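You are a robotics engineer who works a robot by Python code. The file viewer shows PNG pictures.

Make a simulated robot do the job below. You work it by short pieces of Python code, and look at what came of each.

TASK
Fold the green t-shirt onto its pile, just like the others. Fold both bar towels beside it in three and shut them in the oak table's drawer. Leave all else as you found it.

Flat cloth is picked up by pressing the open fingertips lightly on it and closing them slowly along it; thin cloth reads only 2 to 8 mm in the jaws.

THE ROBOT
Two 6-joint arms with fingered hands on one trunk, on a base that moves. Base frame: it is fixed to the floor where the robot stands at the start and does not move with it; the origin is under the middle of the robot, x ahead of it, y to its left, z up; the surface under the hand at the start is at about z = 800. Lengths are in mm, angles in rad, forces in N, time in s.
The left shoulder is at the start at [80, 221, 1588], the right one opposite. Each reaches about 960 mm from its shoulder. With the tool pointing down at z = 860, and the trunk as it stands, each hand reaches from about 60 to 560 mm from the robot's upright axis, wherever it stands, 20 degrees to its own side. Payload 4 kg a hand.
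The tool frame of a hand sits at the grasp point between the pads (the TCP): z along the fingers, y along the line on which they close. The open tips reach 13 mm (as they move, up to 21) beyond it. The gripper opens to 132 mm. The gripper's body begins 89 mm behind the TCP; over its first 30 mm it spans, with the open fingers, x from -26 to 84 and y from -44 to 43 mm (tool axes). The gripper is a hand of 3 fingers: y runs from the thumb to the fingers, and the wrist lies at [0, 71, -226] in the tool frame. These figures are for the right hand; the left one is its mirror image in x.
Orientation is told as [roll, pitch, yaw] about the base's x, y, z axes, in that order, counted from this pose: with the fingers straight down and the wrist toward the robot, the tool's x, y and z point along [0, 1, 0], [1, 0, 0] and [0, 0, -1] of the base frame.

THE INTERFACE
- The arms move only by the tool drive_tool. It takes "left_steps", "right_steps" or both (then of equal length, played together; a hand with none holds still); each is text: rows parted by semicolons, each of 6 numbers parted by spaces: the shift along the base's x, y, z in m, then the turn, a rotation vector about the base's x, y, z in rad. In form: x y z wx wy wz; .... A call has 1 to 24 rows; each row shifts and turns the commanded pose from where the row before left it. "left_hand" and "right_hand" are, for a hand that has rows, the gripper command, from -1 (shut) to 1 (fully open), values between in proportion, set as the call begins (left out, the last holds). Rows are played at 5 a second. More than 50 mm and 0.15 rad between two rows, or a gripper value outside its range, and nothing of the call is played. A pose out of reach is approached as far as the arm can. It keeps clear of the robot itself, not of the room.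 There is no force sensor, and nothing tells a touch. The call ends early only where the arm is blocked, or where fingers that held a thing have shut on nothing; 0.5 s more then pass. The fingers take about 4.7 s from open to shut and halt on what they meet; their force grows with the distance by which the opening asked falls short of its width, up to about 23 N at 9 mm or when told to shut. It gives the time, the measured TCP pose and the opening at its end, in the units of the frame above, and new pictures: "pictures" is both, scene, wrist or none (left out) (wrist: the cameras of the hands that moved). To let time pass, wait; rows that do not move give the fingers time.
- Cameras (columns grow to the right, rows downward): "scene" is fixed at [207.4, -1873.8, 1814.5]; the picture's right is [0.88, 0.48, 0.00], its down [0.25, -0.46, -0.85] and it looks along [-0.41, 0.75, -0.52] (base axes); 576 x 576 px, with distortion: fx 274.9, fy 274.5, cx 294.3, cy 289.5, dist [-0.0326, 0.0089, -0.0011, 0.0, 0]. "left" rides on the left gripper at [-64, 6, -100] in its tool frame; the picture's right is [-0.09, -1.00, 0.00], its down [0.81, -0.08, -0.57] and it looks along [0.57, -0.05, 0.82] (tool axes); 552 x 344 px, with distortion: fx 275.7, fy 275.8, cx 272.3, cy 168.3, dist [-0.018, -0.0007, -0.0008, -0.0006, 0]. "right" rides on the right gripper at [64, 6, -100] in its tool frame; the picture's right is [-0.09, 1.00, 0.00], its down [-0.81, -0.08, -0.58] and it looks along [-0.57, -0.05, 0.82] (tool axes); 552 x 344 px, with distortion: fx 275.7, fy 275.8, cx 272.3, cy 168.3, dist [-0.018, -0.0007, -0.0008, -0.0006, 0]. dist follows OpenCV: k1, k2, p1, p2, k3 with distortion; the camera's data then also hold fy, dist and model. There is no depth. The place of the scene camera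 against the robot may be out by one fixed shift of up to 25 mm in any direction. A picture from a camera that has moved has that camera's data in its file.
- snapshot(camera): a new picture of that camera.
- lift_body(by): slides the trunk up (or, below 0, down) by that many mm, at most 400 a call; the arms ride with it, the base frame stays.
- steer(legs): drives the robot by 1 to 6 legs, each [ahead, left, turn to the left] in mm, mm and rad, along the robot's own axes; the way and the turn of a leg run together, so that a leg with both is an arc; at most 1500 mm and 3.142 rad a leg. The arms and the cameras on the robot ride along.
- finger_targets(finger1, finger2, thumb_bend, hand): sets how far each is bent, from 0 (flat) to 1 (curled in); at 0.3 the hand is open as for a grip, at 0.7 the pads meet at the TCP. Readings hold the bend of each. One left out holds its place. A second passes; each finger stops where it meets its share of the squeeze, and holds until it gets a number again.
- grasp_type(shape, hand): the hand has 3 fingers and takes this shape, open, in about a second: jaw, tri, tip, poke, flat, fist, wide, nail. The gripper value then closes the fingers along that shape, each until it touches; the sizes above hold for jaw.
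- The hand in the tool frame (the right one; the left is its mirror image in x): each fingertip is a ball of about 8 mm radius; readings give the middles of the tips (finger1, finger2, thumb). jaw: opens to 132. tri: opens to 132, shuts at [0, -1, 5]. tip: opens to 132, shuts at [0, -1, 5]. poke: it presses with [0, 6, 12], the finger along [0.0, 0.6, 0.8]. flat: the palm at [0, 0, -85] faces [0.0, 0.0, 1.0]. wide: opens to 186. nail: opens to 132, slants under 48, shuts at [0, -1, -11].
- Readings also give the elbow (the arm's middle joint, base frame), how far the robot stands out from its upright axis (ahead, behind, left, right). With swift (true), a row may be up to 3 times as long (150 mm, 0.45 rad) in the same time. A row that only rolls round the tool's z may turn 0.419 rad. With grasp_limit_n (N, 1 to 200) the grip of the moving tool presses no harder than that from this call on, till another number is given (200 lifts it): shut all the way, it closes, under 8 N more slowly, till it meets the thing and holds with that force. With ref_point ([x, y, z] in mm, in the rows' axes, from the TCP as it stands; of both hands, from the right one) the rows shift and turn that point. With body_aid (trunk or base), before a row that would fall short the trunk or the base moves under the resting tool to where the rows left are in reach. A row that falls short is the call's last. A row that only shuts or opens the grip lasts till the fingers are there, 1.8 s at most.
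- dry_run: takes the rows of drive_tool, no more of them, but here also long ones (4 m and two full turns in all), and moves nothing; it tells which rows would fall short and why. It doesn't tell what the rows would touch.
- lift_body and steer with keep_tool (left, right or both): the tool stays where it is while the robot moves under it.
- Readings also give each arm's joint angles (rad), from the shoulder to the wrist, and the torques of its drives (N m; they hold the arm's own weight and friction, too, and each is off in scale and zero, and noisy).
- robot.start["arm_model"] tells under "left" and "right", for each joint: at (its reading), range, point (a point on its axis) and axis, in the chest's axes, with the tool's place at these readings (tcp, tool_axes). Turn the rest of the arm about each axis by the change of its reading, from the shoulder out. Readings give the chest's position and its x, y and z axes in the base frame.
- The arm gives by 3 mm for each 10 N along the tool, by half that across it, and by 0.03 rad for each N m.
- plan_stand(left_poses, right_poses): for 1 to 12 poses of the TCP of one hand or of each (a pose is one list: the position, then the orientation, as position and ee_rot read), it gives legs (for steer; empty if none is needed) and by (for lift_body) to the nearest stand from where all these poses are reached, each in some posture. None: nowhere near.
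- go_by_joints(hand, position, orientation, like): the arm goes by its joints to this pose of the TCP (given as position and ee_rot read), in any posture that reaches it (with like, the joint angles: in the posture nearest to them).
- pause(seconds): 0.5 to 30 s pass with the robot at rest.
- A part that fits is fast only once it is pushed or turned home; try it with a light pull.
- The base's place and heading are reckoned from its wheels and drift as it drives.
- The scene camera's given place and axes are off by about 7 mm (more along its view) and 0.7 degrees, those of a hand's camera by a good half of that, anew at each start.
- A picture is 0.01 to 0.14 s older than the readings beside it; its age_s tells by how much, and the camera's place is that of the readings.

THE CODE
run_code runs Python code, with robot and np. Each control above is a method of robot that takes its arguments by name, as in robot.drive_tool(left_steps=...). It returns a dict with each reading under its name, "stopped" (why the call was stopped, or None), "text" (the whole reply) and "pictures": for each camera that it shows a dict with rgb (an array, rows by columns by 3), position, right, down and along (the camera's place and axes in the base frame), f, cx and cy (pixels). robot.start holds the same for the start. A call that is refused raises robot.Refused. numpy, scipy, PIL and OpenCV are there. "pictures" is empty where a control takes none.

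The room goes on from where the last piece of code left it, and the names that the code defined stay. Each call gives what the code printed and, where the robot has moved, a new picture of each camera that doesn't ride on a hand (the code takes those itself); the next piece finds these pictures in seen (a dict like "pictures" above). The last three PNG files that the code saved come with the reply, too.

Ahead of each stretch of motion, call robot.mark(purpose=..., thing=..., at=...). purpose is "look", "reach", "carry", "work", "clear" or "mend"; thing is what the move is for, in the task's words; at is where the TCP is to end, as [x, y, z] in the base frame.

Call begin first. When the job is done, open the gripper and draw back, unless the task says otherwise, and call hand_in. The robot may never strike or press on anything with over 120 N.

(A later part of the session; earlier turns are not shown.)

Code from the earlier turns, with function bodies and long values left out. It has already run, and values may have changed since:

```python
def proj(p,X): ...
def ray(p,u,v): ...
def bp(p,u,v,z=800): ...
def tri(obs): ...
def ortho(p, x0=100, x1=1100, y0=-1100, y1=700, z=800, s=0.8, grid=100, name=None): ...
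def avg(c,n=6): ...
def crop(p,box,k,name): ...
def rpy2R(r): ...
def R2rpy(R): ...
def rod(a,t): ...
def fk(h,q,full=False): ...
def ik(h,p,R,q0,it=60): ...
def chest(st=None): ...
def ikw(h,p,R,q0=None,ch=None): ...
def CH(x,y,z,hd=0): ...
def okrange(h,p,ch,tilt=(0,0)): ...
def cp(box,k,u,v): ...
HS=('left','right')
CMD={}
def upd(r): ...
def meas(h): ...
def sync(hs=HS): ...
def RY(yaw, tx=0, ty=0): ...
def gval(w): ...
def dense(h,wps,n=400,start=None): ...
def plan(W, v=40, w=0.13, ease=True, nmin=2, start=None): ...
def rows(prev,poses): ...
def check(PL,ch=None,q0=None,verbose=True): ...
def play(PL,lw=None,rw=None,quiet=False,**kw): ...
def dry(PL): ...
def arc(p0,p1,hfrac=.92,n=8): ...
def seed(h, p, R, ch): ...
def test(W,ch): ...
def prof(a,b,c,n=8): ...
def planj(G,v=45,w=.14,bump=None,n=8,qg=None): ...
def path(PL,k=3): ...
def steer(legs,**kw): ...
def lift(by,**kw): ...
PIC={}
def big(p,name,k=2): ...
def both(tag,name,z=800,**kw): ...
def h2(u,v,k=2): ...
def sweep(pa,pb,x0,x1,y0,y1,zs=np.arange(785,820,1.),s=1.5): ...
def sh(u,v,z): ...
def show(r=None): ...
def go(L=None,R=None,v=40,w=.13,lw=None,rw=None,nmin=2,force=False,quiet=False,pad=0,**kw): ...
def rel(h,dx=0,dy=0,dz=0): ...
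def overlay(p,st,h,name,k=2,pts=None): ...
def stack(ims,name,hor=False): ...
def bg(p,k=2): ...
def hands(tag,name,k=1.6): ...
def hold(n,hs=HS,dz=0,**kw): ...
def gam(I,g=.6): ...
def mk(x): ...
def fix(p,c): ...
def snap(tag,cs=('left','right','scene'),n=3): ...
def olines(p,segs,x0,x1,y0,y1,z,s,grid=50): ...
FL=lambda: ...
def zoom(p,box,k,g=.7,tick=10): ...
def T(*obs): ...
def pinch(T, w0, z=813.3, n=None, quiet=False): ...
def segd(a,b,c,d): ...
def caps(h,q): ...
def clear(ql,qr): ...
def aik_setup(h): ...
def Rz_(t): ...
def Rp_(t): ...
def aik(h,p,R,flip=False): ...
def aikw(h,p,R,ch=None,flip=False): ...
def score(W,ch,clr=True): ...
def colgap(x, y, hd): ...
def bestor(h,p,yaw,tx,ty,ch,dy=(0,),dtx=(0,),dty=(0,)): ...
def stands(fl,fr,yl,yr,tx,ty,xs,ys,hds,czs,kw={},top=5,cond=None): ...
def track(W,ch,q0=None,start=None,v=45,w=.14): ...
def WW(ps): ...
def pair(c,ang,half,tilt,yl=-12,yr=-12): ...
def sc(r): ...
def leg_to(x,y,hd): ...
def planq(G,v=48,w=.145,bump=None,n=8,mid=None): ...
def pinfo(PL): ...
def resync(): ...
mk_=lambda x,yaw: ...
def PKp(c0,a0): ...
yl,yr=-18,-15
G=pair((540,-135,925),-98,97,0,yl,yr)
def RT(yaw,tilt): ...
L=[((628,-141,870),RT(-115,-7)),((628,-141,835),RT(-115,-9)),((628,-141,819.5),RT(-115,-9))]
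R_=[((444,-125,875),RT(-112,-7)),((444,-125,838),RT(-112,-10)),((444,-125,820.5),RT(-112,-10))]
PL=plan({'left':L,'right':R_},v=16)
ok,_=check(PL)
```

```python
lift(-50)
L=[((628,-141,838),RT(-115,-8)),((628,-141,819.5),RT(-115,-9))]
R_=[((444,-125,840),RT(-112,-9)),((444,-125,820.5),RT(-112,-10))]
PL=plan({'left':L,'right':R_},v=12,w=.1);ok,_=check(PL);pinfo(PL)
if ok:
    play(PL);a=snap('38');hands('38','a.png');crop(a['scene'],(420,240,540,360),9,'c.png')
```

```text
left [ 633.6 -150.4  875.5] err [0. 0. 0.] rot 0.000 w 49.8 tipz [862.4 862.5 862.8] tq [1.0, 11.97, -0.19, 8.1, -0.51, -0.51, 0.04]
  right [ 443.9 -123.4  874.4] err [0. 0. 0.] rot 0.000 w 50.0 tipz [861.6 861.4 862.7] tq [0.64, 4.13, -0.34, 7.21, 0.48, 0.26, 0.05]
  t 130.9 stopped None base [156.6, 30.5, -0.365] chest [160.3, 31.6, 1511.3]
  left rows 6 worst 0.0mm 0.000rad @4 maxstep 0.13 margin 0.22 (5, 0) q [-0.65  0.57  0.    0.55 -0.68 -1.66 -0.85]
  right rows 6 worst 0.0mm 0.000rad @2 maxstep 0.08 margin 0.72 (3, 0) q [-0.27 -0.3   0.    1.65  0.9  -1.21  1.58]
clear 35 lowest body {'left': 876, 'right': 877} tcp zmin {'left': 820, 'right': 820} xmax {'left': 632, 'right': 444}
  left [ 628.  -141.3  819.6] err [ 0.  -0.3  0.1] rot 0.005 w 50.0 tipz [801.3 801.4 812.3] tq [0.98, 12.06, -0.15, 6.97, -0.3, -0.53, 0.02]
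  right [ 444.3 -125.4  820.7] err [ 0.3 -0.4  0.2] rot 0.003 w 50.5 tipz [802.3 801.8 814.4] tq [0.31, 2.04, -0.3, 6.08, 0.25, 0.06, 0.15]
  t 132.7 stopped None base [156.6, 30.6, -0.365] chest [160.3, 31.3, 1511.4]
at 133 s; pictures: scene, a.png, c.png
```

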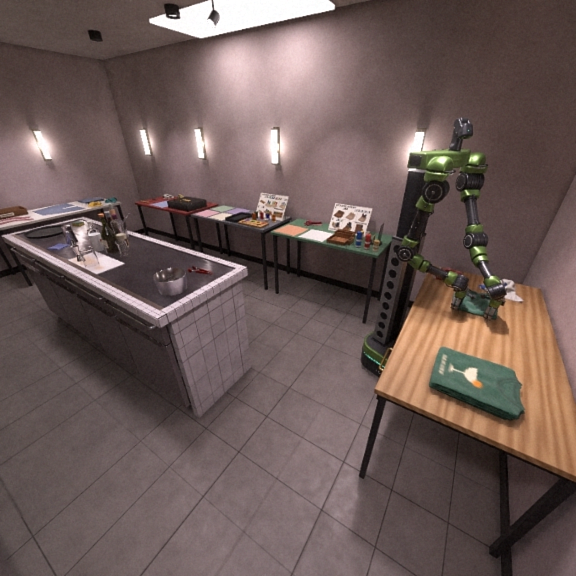

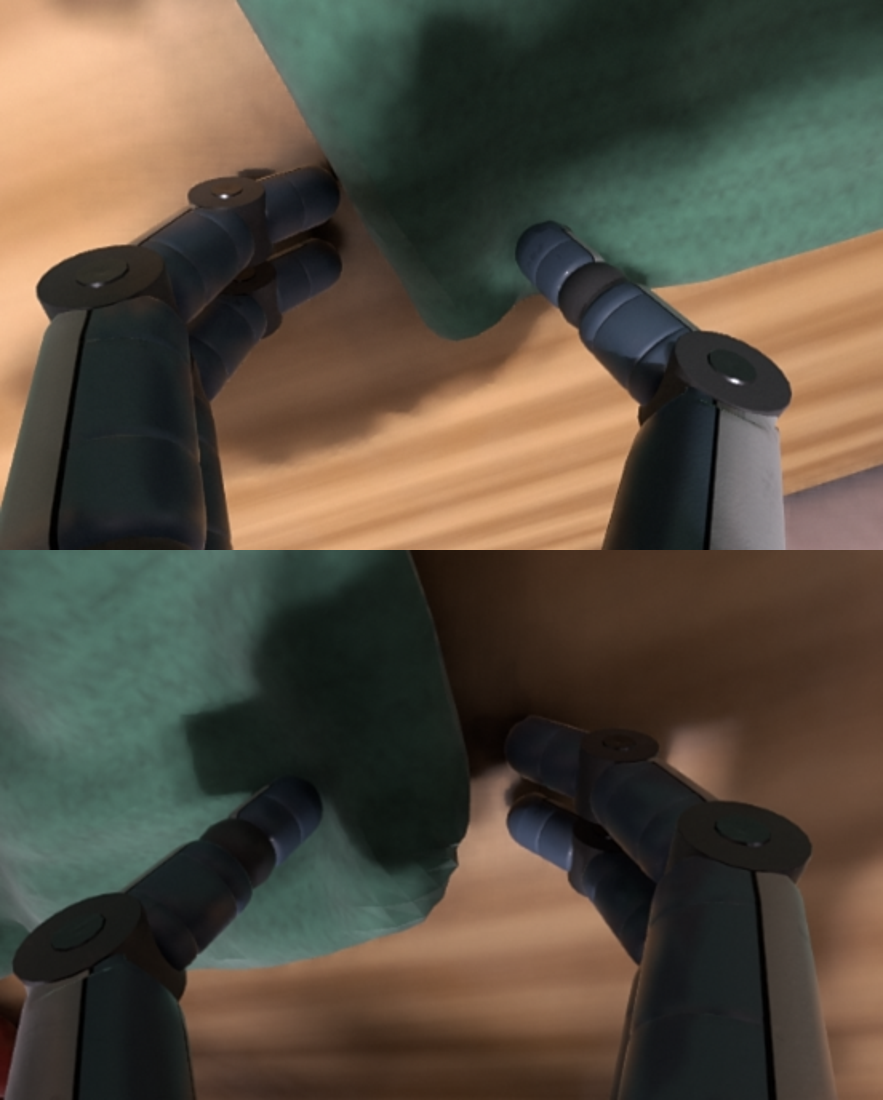

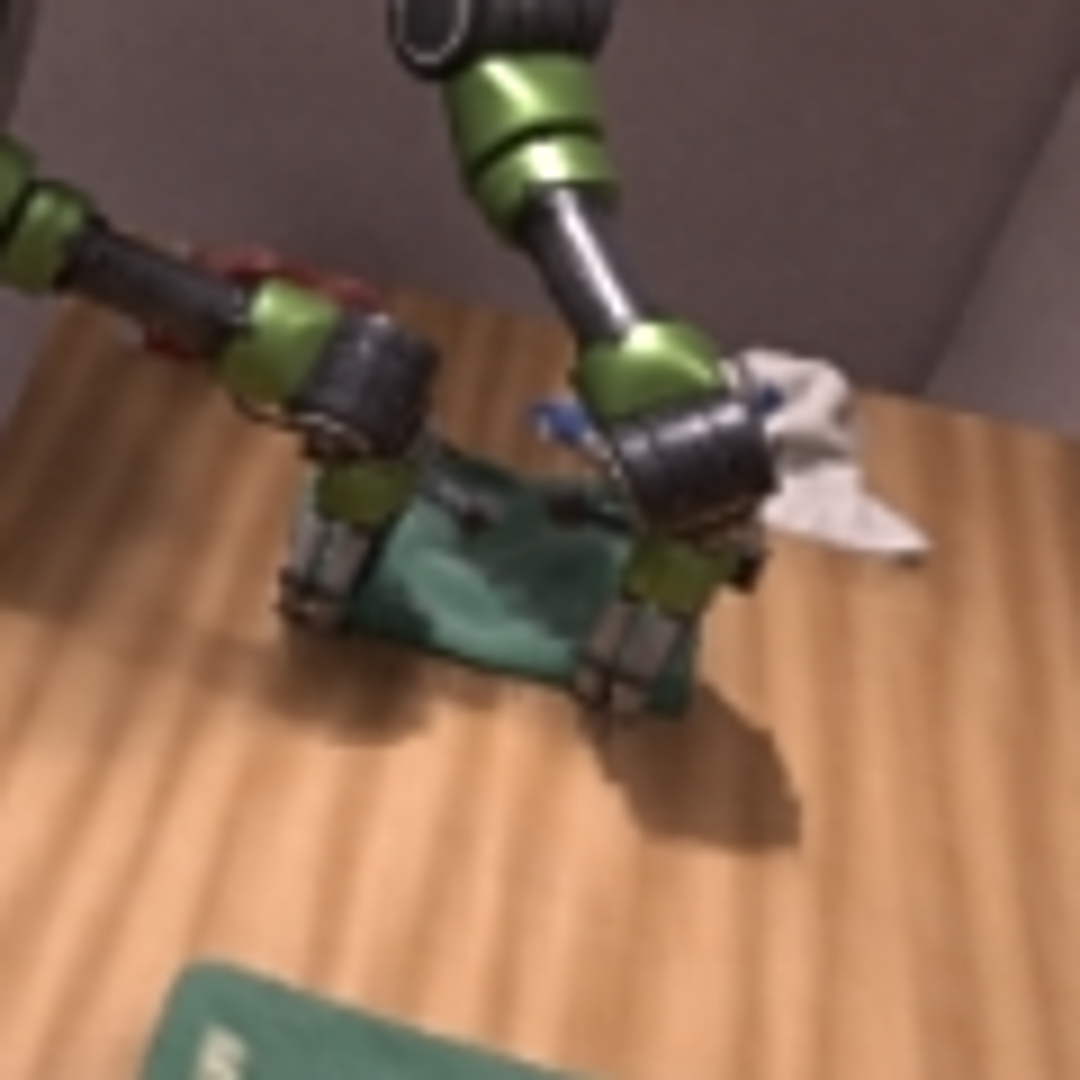

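```python
pinch({'left':(7,16),'right':(6,16)},44,z=818.7,n=12)
snap('39',HS)
robot.mark(purpose='carry',thing='green t-shirt',at=[385,-770,885])
pl=CMD['left'][0];pr=CMD['right'][0]
go((pl+[3,8,70],RT(-113,8)),(pr+[0,4,70],RT(-110,8)),v=22)
a=snap('40');hands('39','a.png');hands('40','b.png');crop(a['scene'],(420,240,540,360),9,'c.png')
```

```text
left [ 635.  -125.8  819.2] err [ 0.  -0.8  0.5] rot 0.005 w 2.7 tipz [804.8 806.  810.3] tq [0.69, 10.84, -0.08, 6.42, -0.35, -0.54, 0.03]
  right [ 450.8 -109.7  819.7] err [ 0.8 -0.7  1. ] rot 0.004 w 11.1 tipz [806.2 805.5 812.4] tq [0.21, 2.47, -0.33, 4.84, 0.23, -0.19, 0.23]
  t 135.9 stopped None base [156.7, 30.6, -0.365] chest [160.1, 31.5, 1511.3]
  left [ 638.3 -116.5  888.4] err [ 0.3  0.5 -0.3] rot 0.004 w 2.6 tipz [875.4 875.6 873.9] tq [0.75, 10.77, -0.22, 8.92, -0.78, -0.35, 0.17]
  right [ 450.7 -105.1  888.8] err [ 0.7 -0.1  0.1] rot 0.005 w 11.1 tipz [875.6 875.5 874.3] tq [0.41, 4.69, -0.14, 6.81, 0.27, -0.05, 0.27]
  t 137.9 stopped None base [156.6, 30.5, -0.365] chest [160.6, 31.9, 1511.3]
at 140 s; pictures: scene, a.png, b.png, c.png
```

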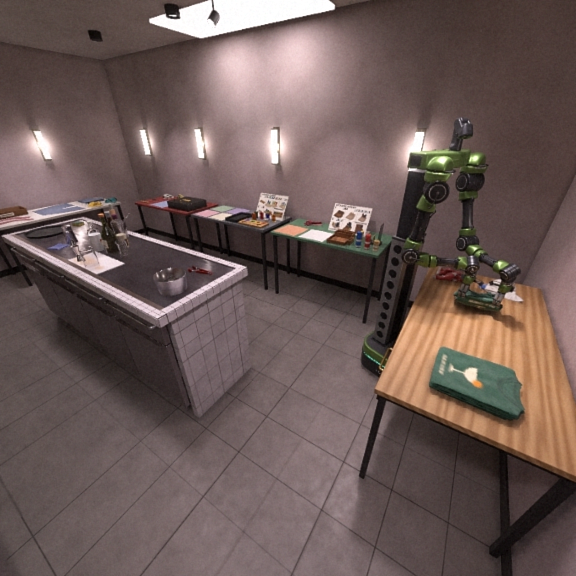

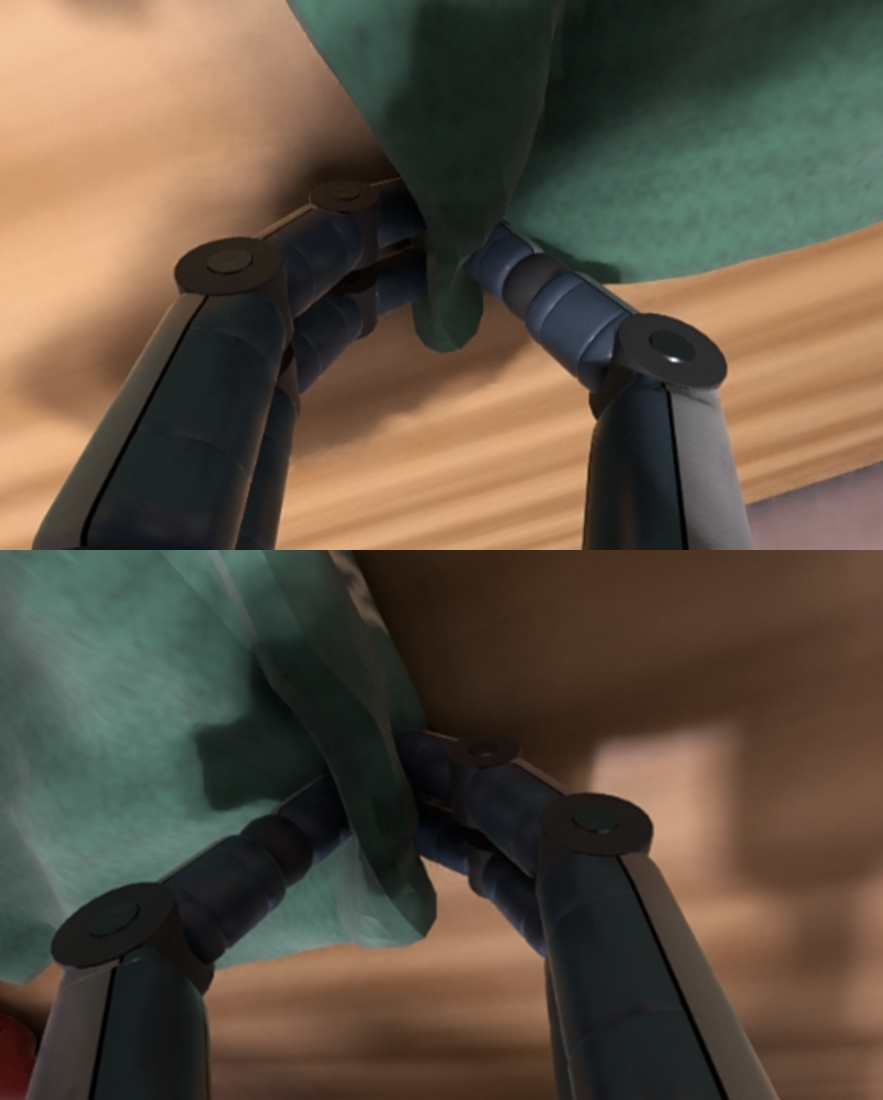

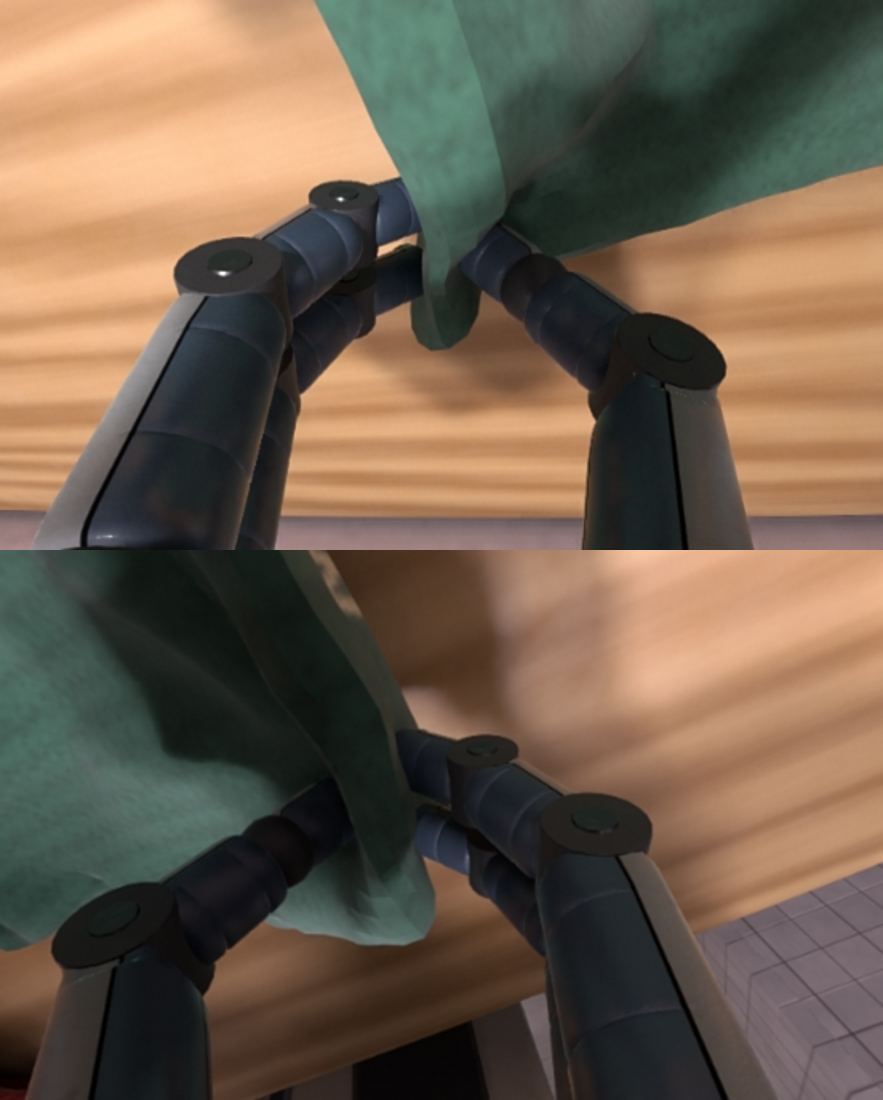

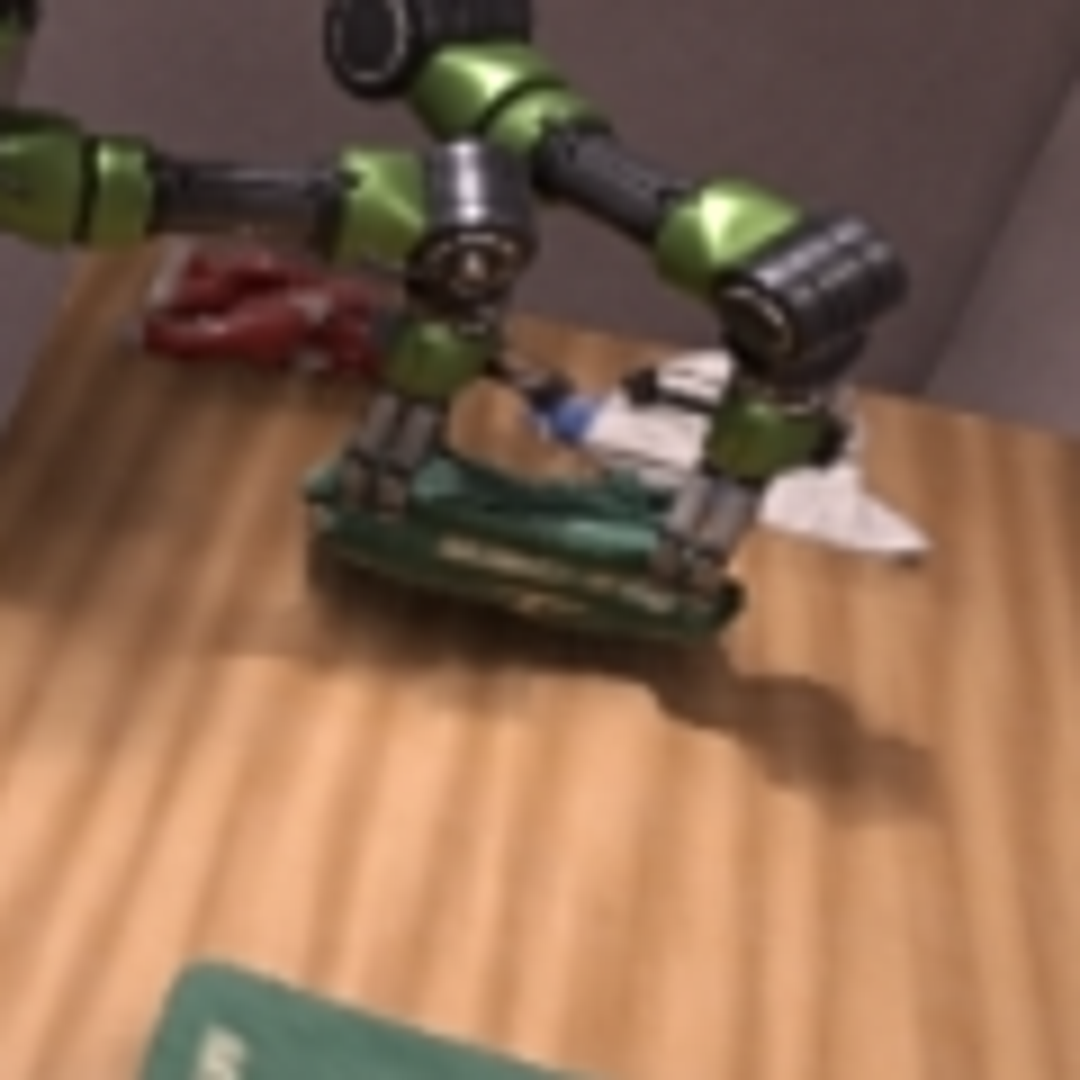

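```python
lift(72)
yl,yr=-19.5,-16.5;HF=94
W=WW([pair((552,-95,1050),-84,HF,38,yl,yr),pair((590,-105,1150),-62,HF,60,yl,yr),pair((680,-160,1232),-32,HF,72,yl,yr)])
r=track(W,chest(),start={h:CMD[h] for h in HS});print(r[:4])
PL=plan(W,v=36,w=.12);ok,_=check(PL);pinfo(PL)
if ok and r[2]>15:
    play(PL);a=snap('41');hands('41','a.png');crop(a['scene'],(420,190,560,360),7,'c.png')
```

```text
left [ 638.3 -116.4  960. ] err [0. 0. 0.] rot 0.000 w 2.6 tipz [947.  947.2 945.5] tq [0.85, 10.39, -0.23, 9.5, -0.74, -0.5, 0.03]
  right [ 450.9 -104.8  960.6] err [0. 0. 0.] rot 0.000 w 11.1 tipz [947.4 947.4 946. ] tq [0.68, 4.39, 0.16, 7.33, 0.27, -0.02, 0.23]
  t 141.0 stopped None base [156.6, 30.5, -0.365] chest [160.8, 31.8, 1582.9]
(0.16, 0.22, 30, ('right', 7, [-0.99, -0.11, 0.0, 2.12, -0.36, -1.85, 1.82]))
  left rows 17 worst 0.0mm 0.000rad @2 maxstep 0.13 margin 0.20 (5, 0) q [-0.35 -0.07  0.    2.23 -0.3  -1.61 -0.14]
  right rows 17 worst 0.0mm 0.000rad @12 maxstep 0.18 margin 0.16 (5, 9) q [-0.52 -0.1   0.    2.26 -0.21 -1.59  0.81]
clear 29 lowest body {'left': 1020, 'right': 1019} tcp zmin {'left': 966, 'right': 966} xmax {'left': 730, 'right': 630}
  left [ 729.7  -80.7 1231.7] err [-0.11 -0.42 -0.3 ] rot 0.004 w 2.7 tipz [1222.1 1230.1 1209.8] tq [1.33, 5.82, -0.35, 9.66, -0.52, 0.81, 0.16]
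  right [ 630.5 -240.4 1232. ] err [ 0.31 -0.68  0.  ] rot 0.004 w 10.0 tipz [1226.9 1223.9 1206.1] tq [1.41, 7.22, -0.31, 6.96, -0.44, 0.58, 0.08]
  t 145.1 stopped None base [156.6, 30.5, -0.365] chest [160.9, 32.3, 1582.9]
at 147 s; pictures: scene, a.png, c.png
```

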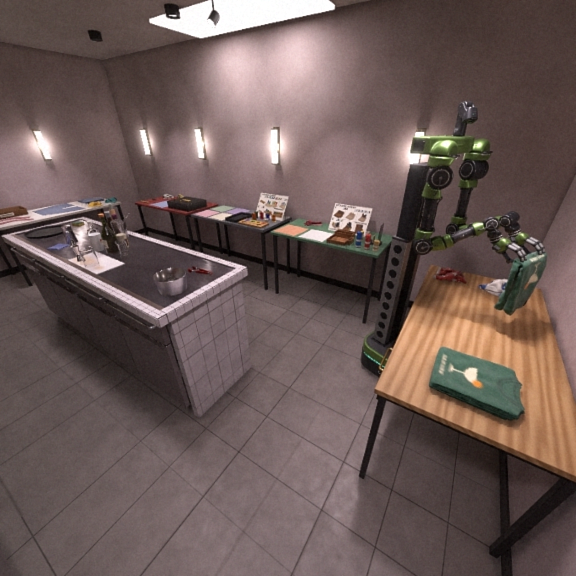

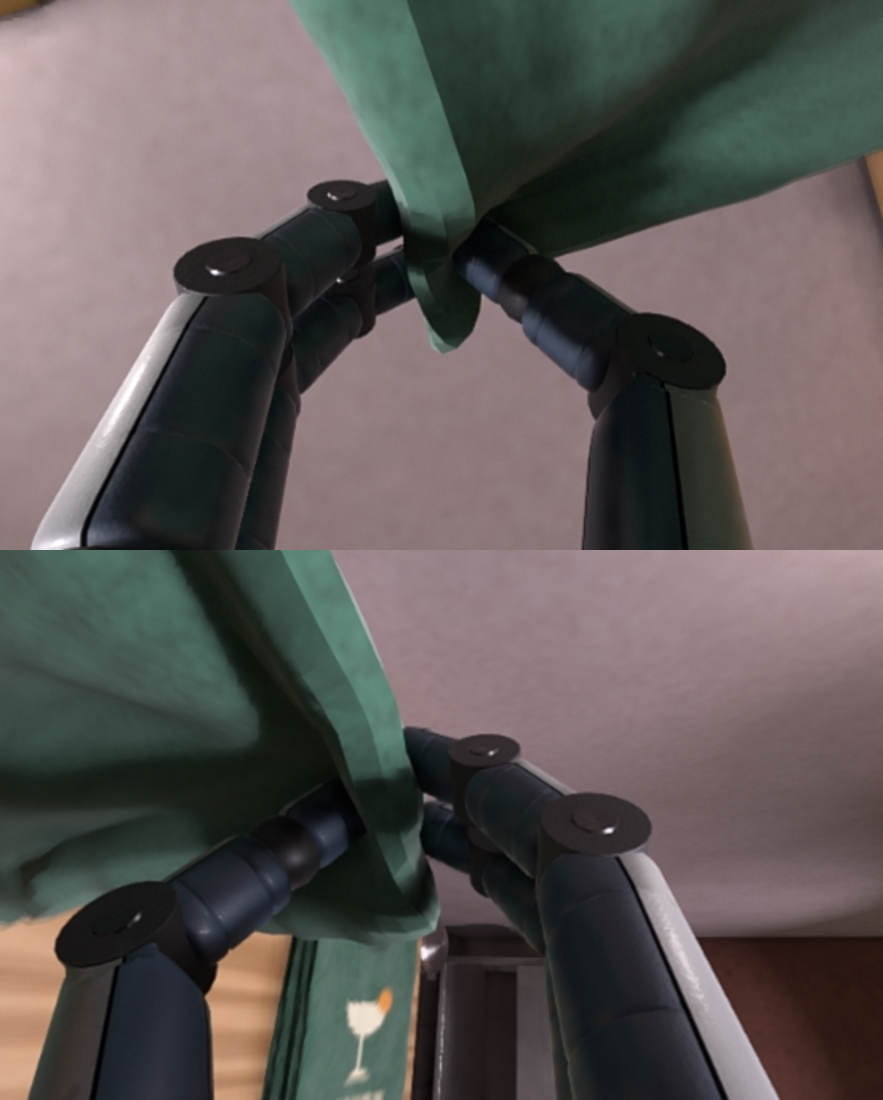

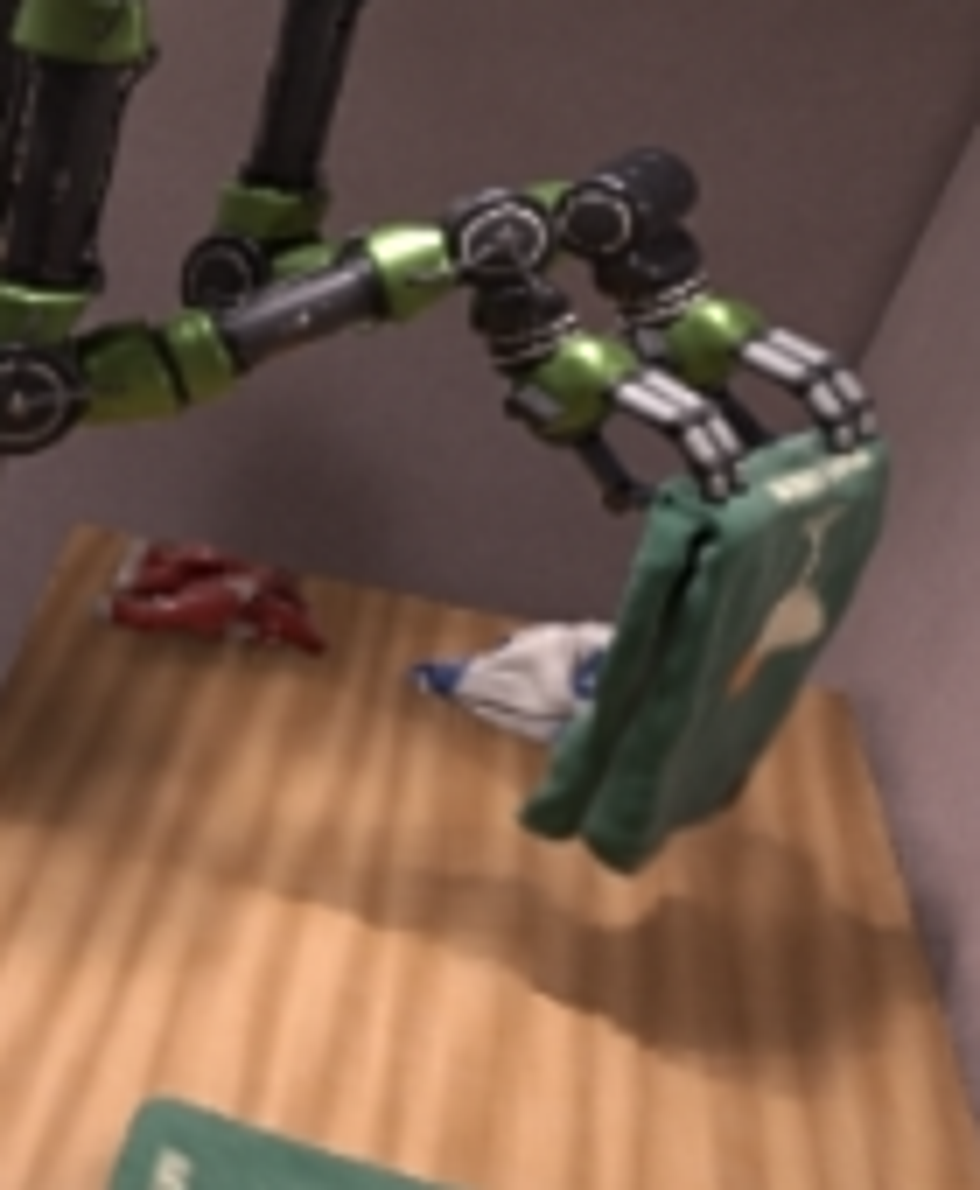

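```python
LAY=lambda:WW([pair((745,-782,1190),-3.5,HF,70,yl,yr),pair((560,-772,1060),-3.5,HF,62,yl,yr),pair((380,-762,885),-3.5,HF,55,yl,yr)])
for x,y,hd in [(20,-560,-18),(-10,-570,-18),(0,-590,-10)]: print(track(LAY(),CH(x,y,1583,np.radians(hd)))[:4])
steer([leg_to(10,-565,-18)]);resync()
a=snap('42');hands('42','a.png');crop(a['scene'],(420,230,576,430),6,'c.png')
```

```text
(0.37, 0.1, 36, ('left', 3, [-0.56, 0.1, 0.0, 1.69, -0.47, -1.64, 0.53]))
(0.41, 0.11, 36, ('left', 3, [-0.49, 0.13, 0.0, 1.65, -0.46, -1.6, 0.48]))
(0.43, 0.1, 36, ('left', 3, [-0.6, 0.16, 0.0, 1.61, -0.45, -1.58, 0.45]))
  left [ 585.1 -648.7 1232.2] err [0. 0. 0.] rot 0.000 w 2.7 tipz [1222.6 1230.6 1210.3] tq [1.32, 5.92, -0.21, 9.52, -0.7, 0.75, 0.24]
  right [ 493.9 -813.1 1231.7] err [0. 0. 0.] rot 0.000 w 10.0 tipz [1226.6 1223.6 1205.8] tq [0.9, 6.99, -0.22, 7.02, -0.5, 0.63, 0.06]
  t 150.9 stopped None base [7.3, -562.2, -0.315] chest [10.9, -566.0, 1582.9]
left resync [ 0.5   0.78 -0.46]
right resync [-0.36  1.33 -0.39]
at 152 s; pictures: scene, a.png, c.png
```

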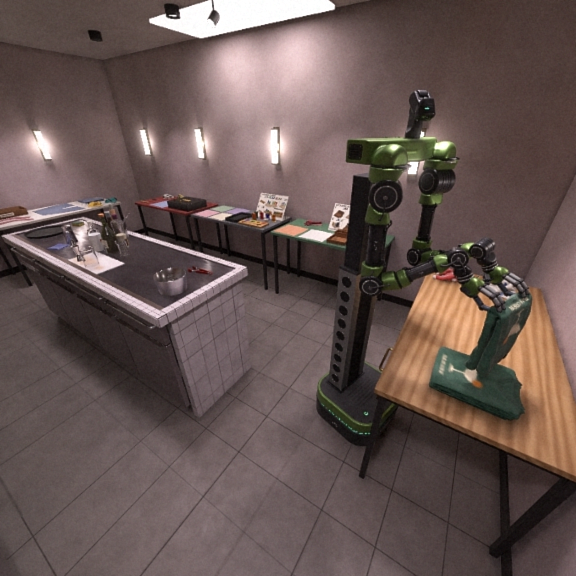

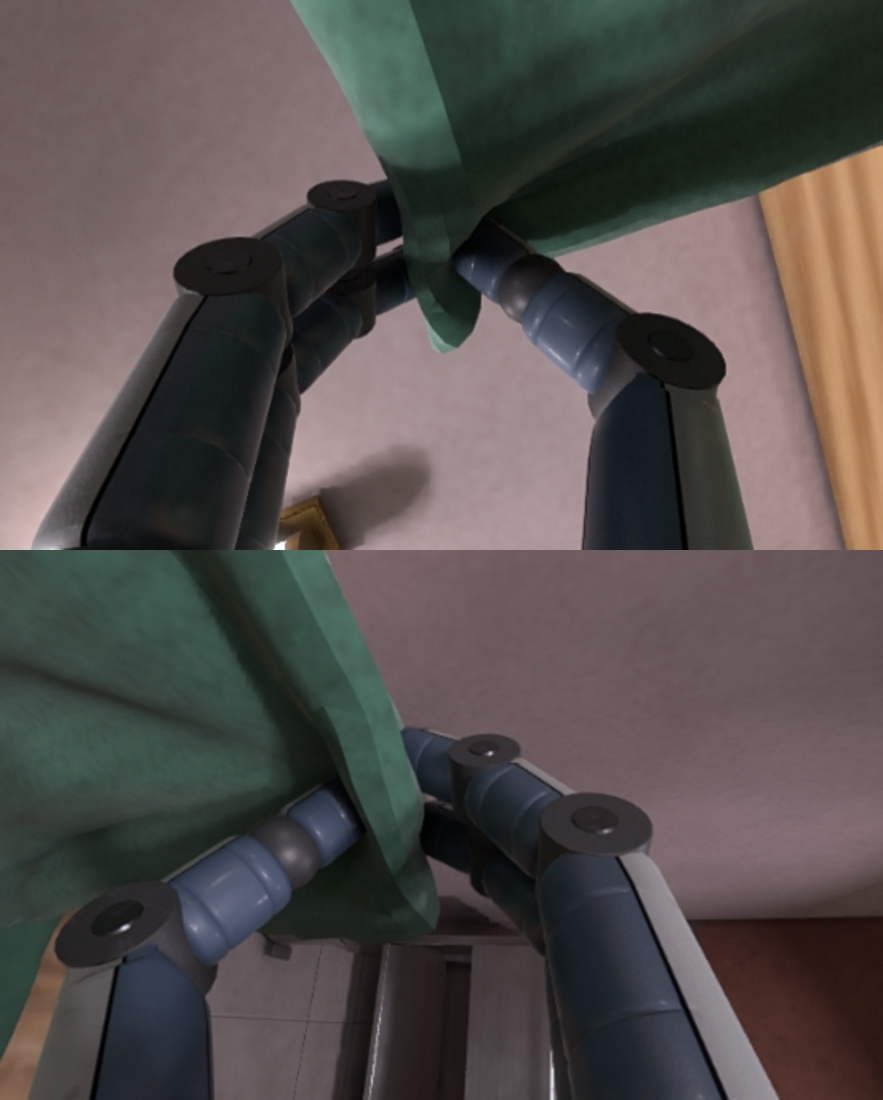

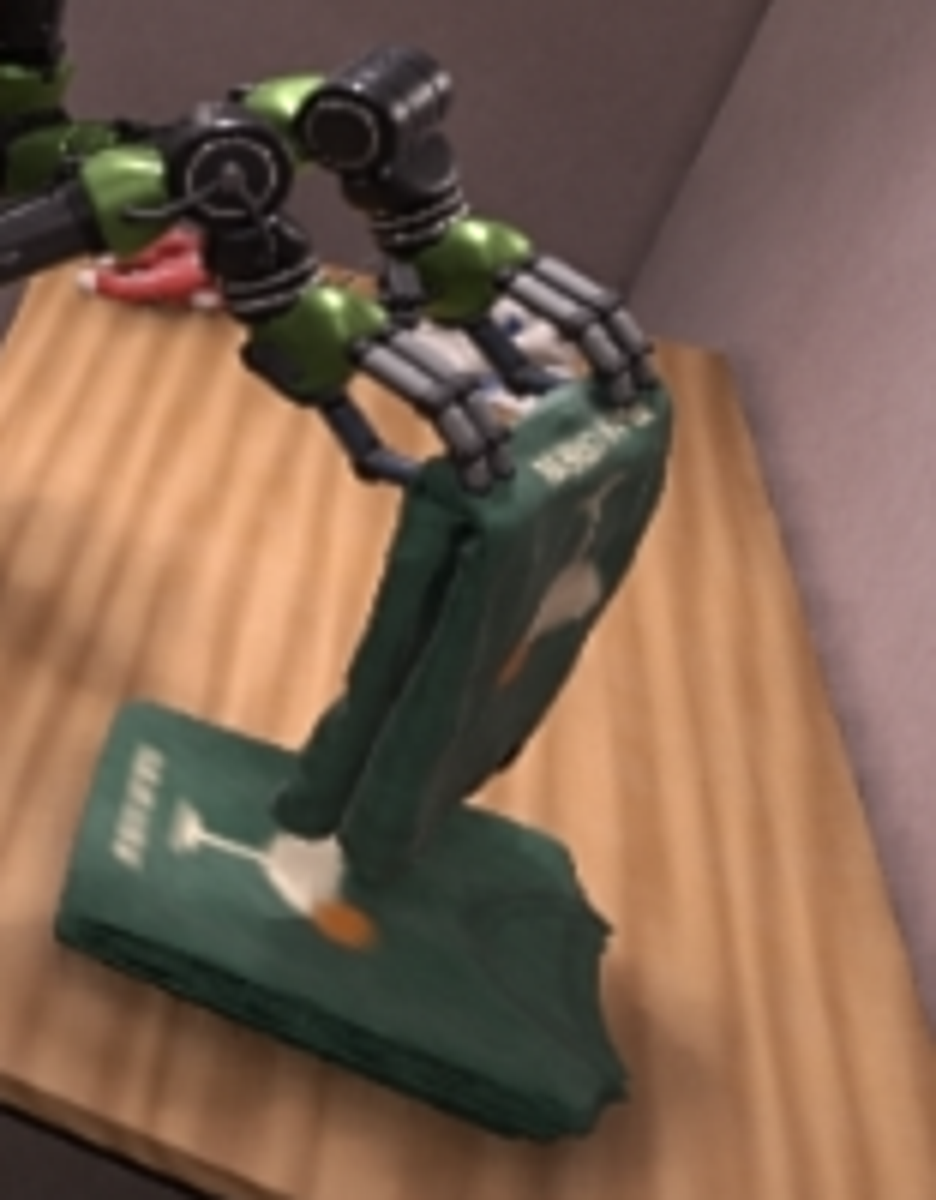

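```python
import inspect
snap('43')
show()
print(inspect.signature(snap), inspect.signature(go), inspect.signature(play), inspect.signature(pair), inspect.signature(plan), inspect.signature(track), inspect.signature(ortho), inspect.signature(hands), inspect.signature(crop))
print(PIC['43'].keys())
big(PIC['43']['scene'],'s.png',2)
hands('43','h.png')
```

```text
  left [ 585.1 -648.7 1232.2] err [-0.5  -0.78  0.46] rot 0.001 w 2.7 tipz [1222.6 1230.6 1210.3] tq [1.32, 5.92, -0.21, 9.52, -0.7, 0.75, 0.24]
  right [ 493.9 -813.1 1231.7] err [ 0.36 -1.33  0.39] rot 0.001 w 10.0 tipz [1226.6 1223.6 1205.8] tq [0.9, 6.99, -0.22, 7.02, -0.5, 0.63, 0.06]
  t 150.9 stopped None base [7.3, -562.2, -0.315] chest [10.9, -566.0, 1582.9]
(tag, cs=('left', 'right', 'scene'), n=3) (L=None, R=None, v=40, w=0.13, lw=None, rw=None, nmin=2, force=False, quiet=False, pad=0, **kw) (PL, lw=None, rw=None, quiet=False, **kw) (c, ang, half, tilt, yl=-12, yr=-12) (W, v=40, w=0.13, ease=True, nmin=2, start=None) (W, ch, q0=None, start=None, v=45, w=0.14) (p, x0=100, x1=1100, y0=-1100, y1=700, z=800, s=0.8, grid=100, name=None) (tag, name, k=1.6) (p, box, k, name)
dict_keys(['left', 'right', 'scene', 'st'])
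at 152 s; pictures: s.png, h.png
```

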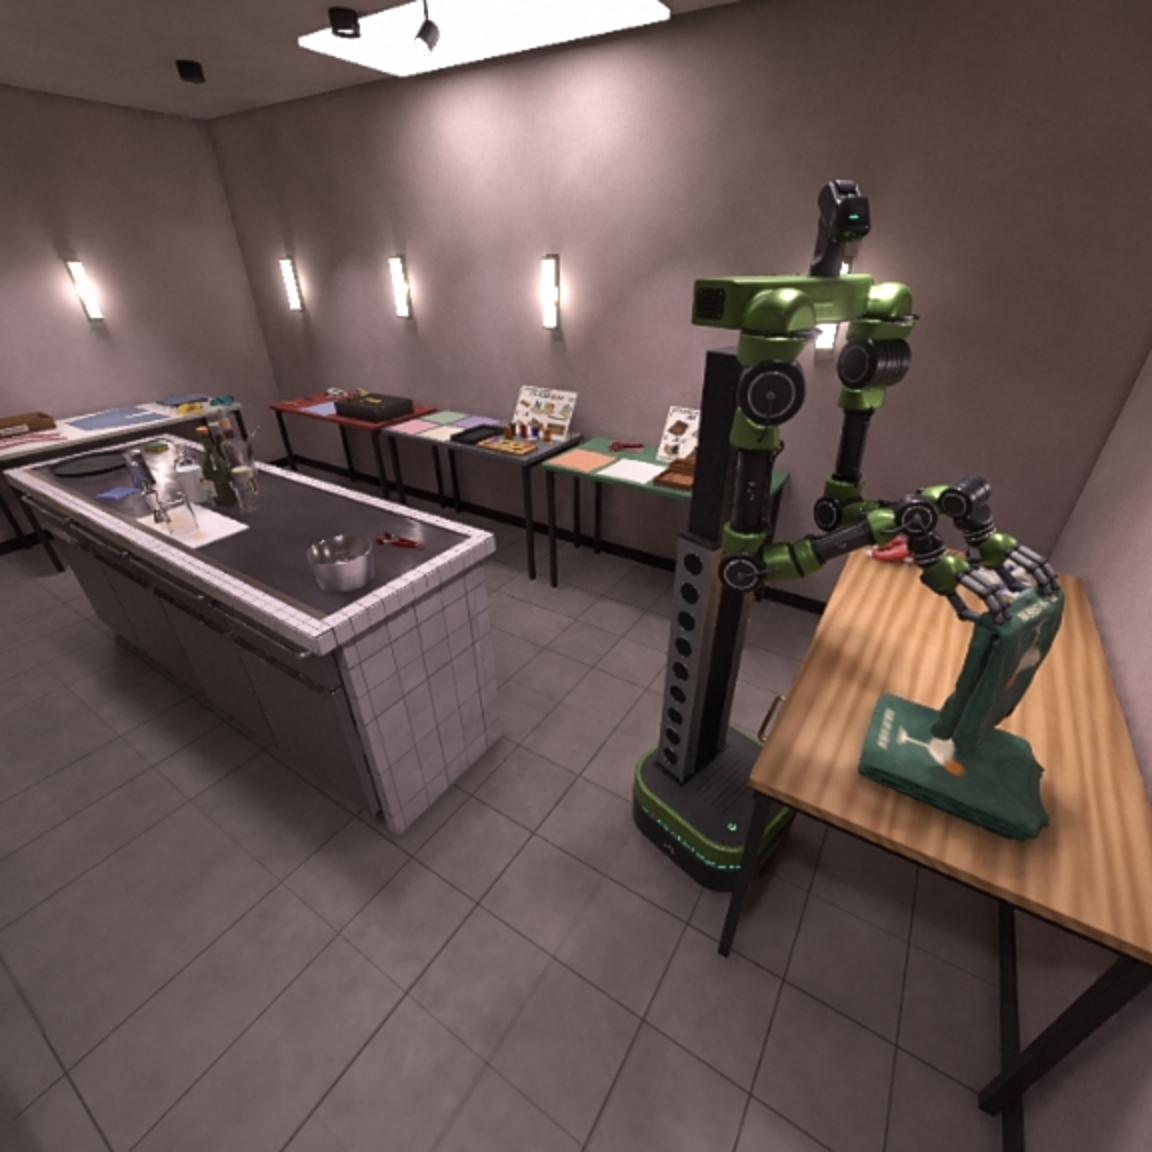

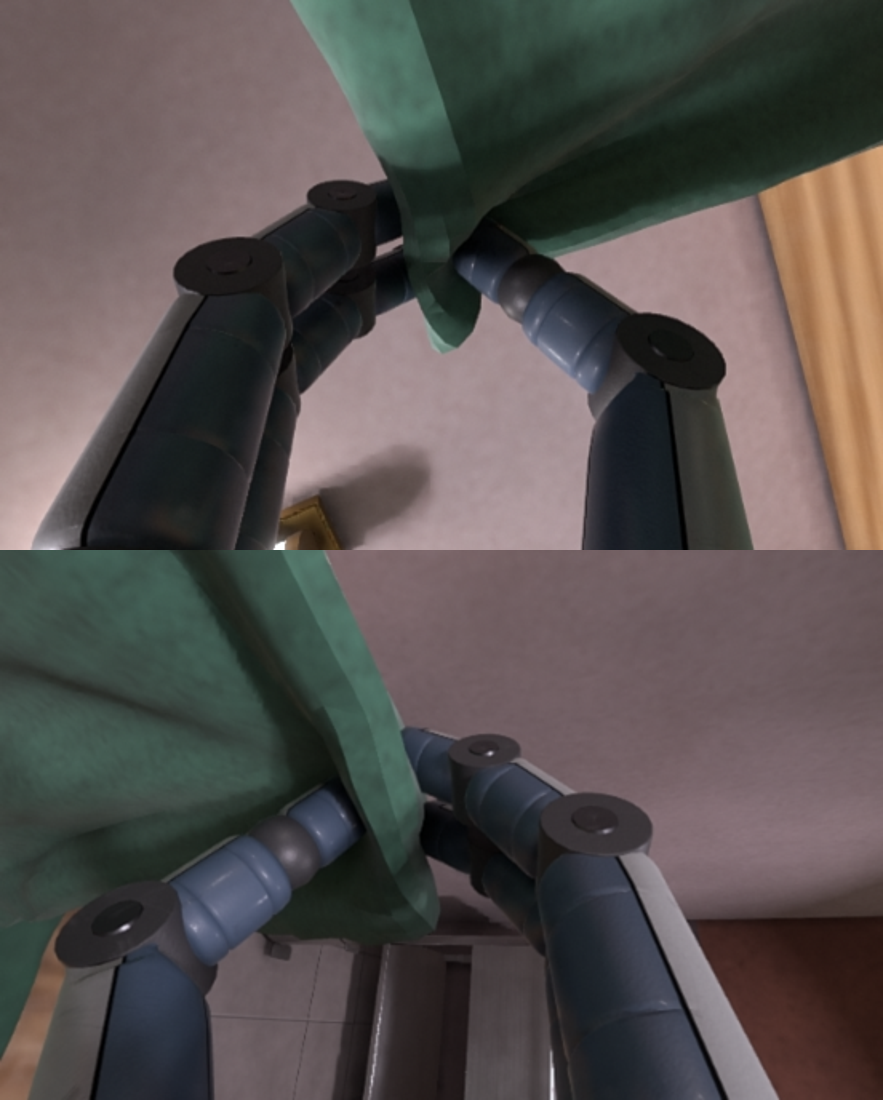

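```python
crop(PIC['43']['scene'],(410,260,560,440),6,'c.png')
```

```text
at 152 s; pictures: c.png
```

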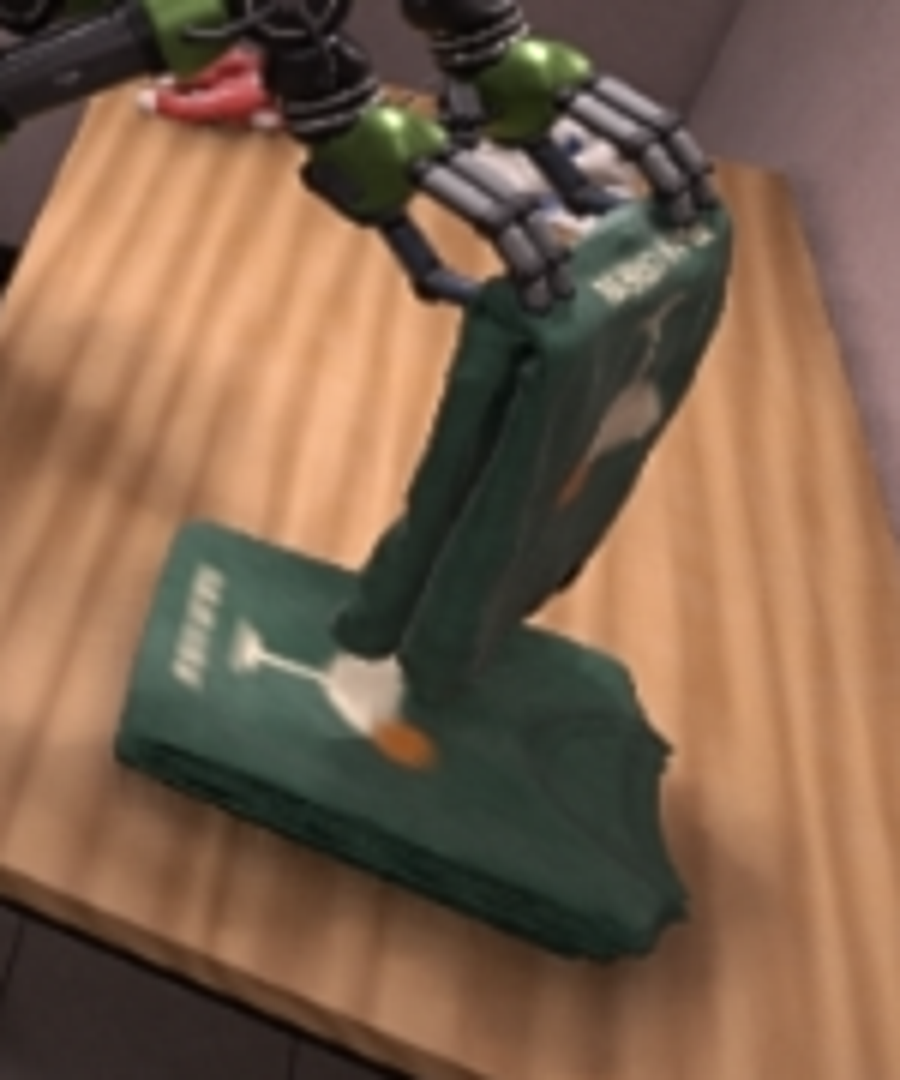

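```python
W=WW([pair((680,-770,1225),-12,HF,71,yl,yr),pair((742,-786,1195),-3.5,HF,70,yl,yr),pair((745,-787,1160),-3.5,HF,70,yl,yr)])
PL=plan(W,v=32,w=.1);ok,_=check(PL);pinfo(PL);dry(PL)
```

```text
left rows 12 worst 0.0mm 0.000rad @9 maxstep 0.12 margin 0.36 (3, 0) q [-0.36  0.4   0.    1.41 -0.49 -1.49  0.37]
  right rows 12 worst 0.0mm 0.000rad @9 maxstep 0.13 margin 0.32 (3, 0) q [-0.15  0.46  0.    1.33  0.25 -1.27  0.05]
clear 35 lowest body {'left': 1141, 'right': 1140} tcp zmin {'left': 1160, 'right': 1160} xmax {'left': 751, 'right': 739}
every row is in reach
left fingertips at the last pose, as now bent (base frame): [[756.0, -706.0, 1159.0], [759.0, -684.0, 1167.0], [748.0, -688.0, 1146.0]]
right fingertips at the last pose, as now bent (base frame): [[748.0, -870.0, 1164.0], [744.0, -894.0, 1161.0], [735.0, -875.0, 1143.0]]
at 152 s; pictures: scene
```

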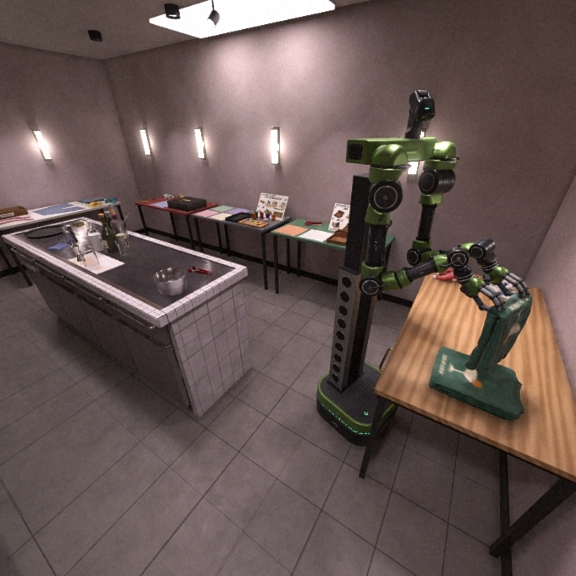

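```python
robot.mark(purpose='carry',thing='green t-shirt',at=[380,-762,885])
play(PL)
snap('44');crop(PIC['44']['scene'],(410,270,576,450),6,'c.png');hands('44','h.png')
```

```text
left [ 749.6 -693.1 1161.4] err [-1.14  0.08  1.4 ] rot 0.006 w 2.9 tipz [1152.3 1159.5 1139.5] tq [1.02, 12.03, -0.14, 10.3, -0.88, 0.19, 0.22]
  right [ 739.4 -880.8 1161.9] err [0.14 0.02 1.9 ] rot 0.006 w 10.0 tipz [1156.7 1152.1 1135.4] tq [0.85, 17.97, -0.23, 8.15, -0.04, 0.66, 0.17]
  t 155.7 stopped None base [7.3, -562.2, -0.315] chest [13.6, -566.1, 1582.9]
at 157 s; pictures: scene, c.png, h.png
```

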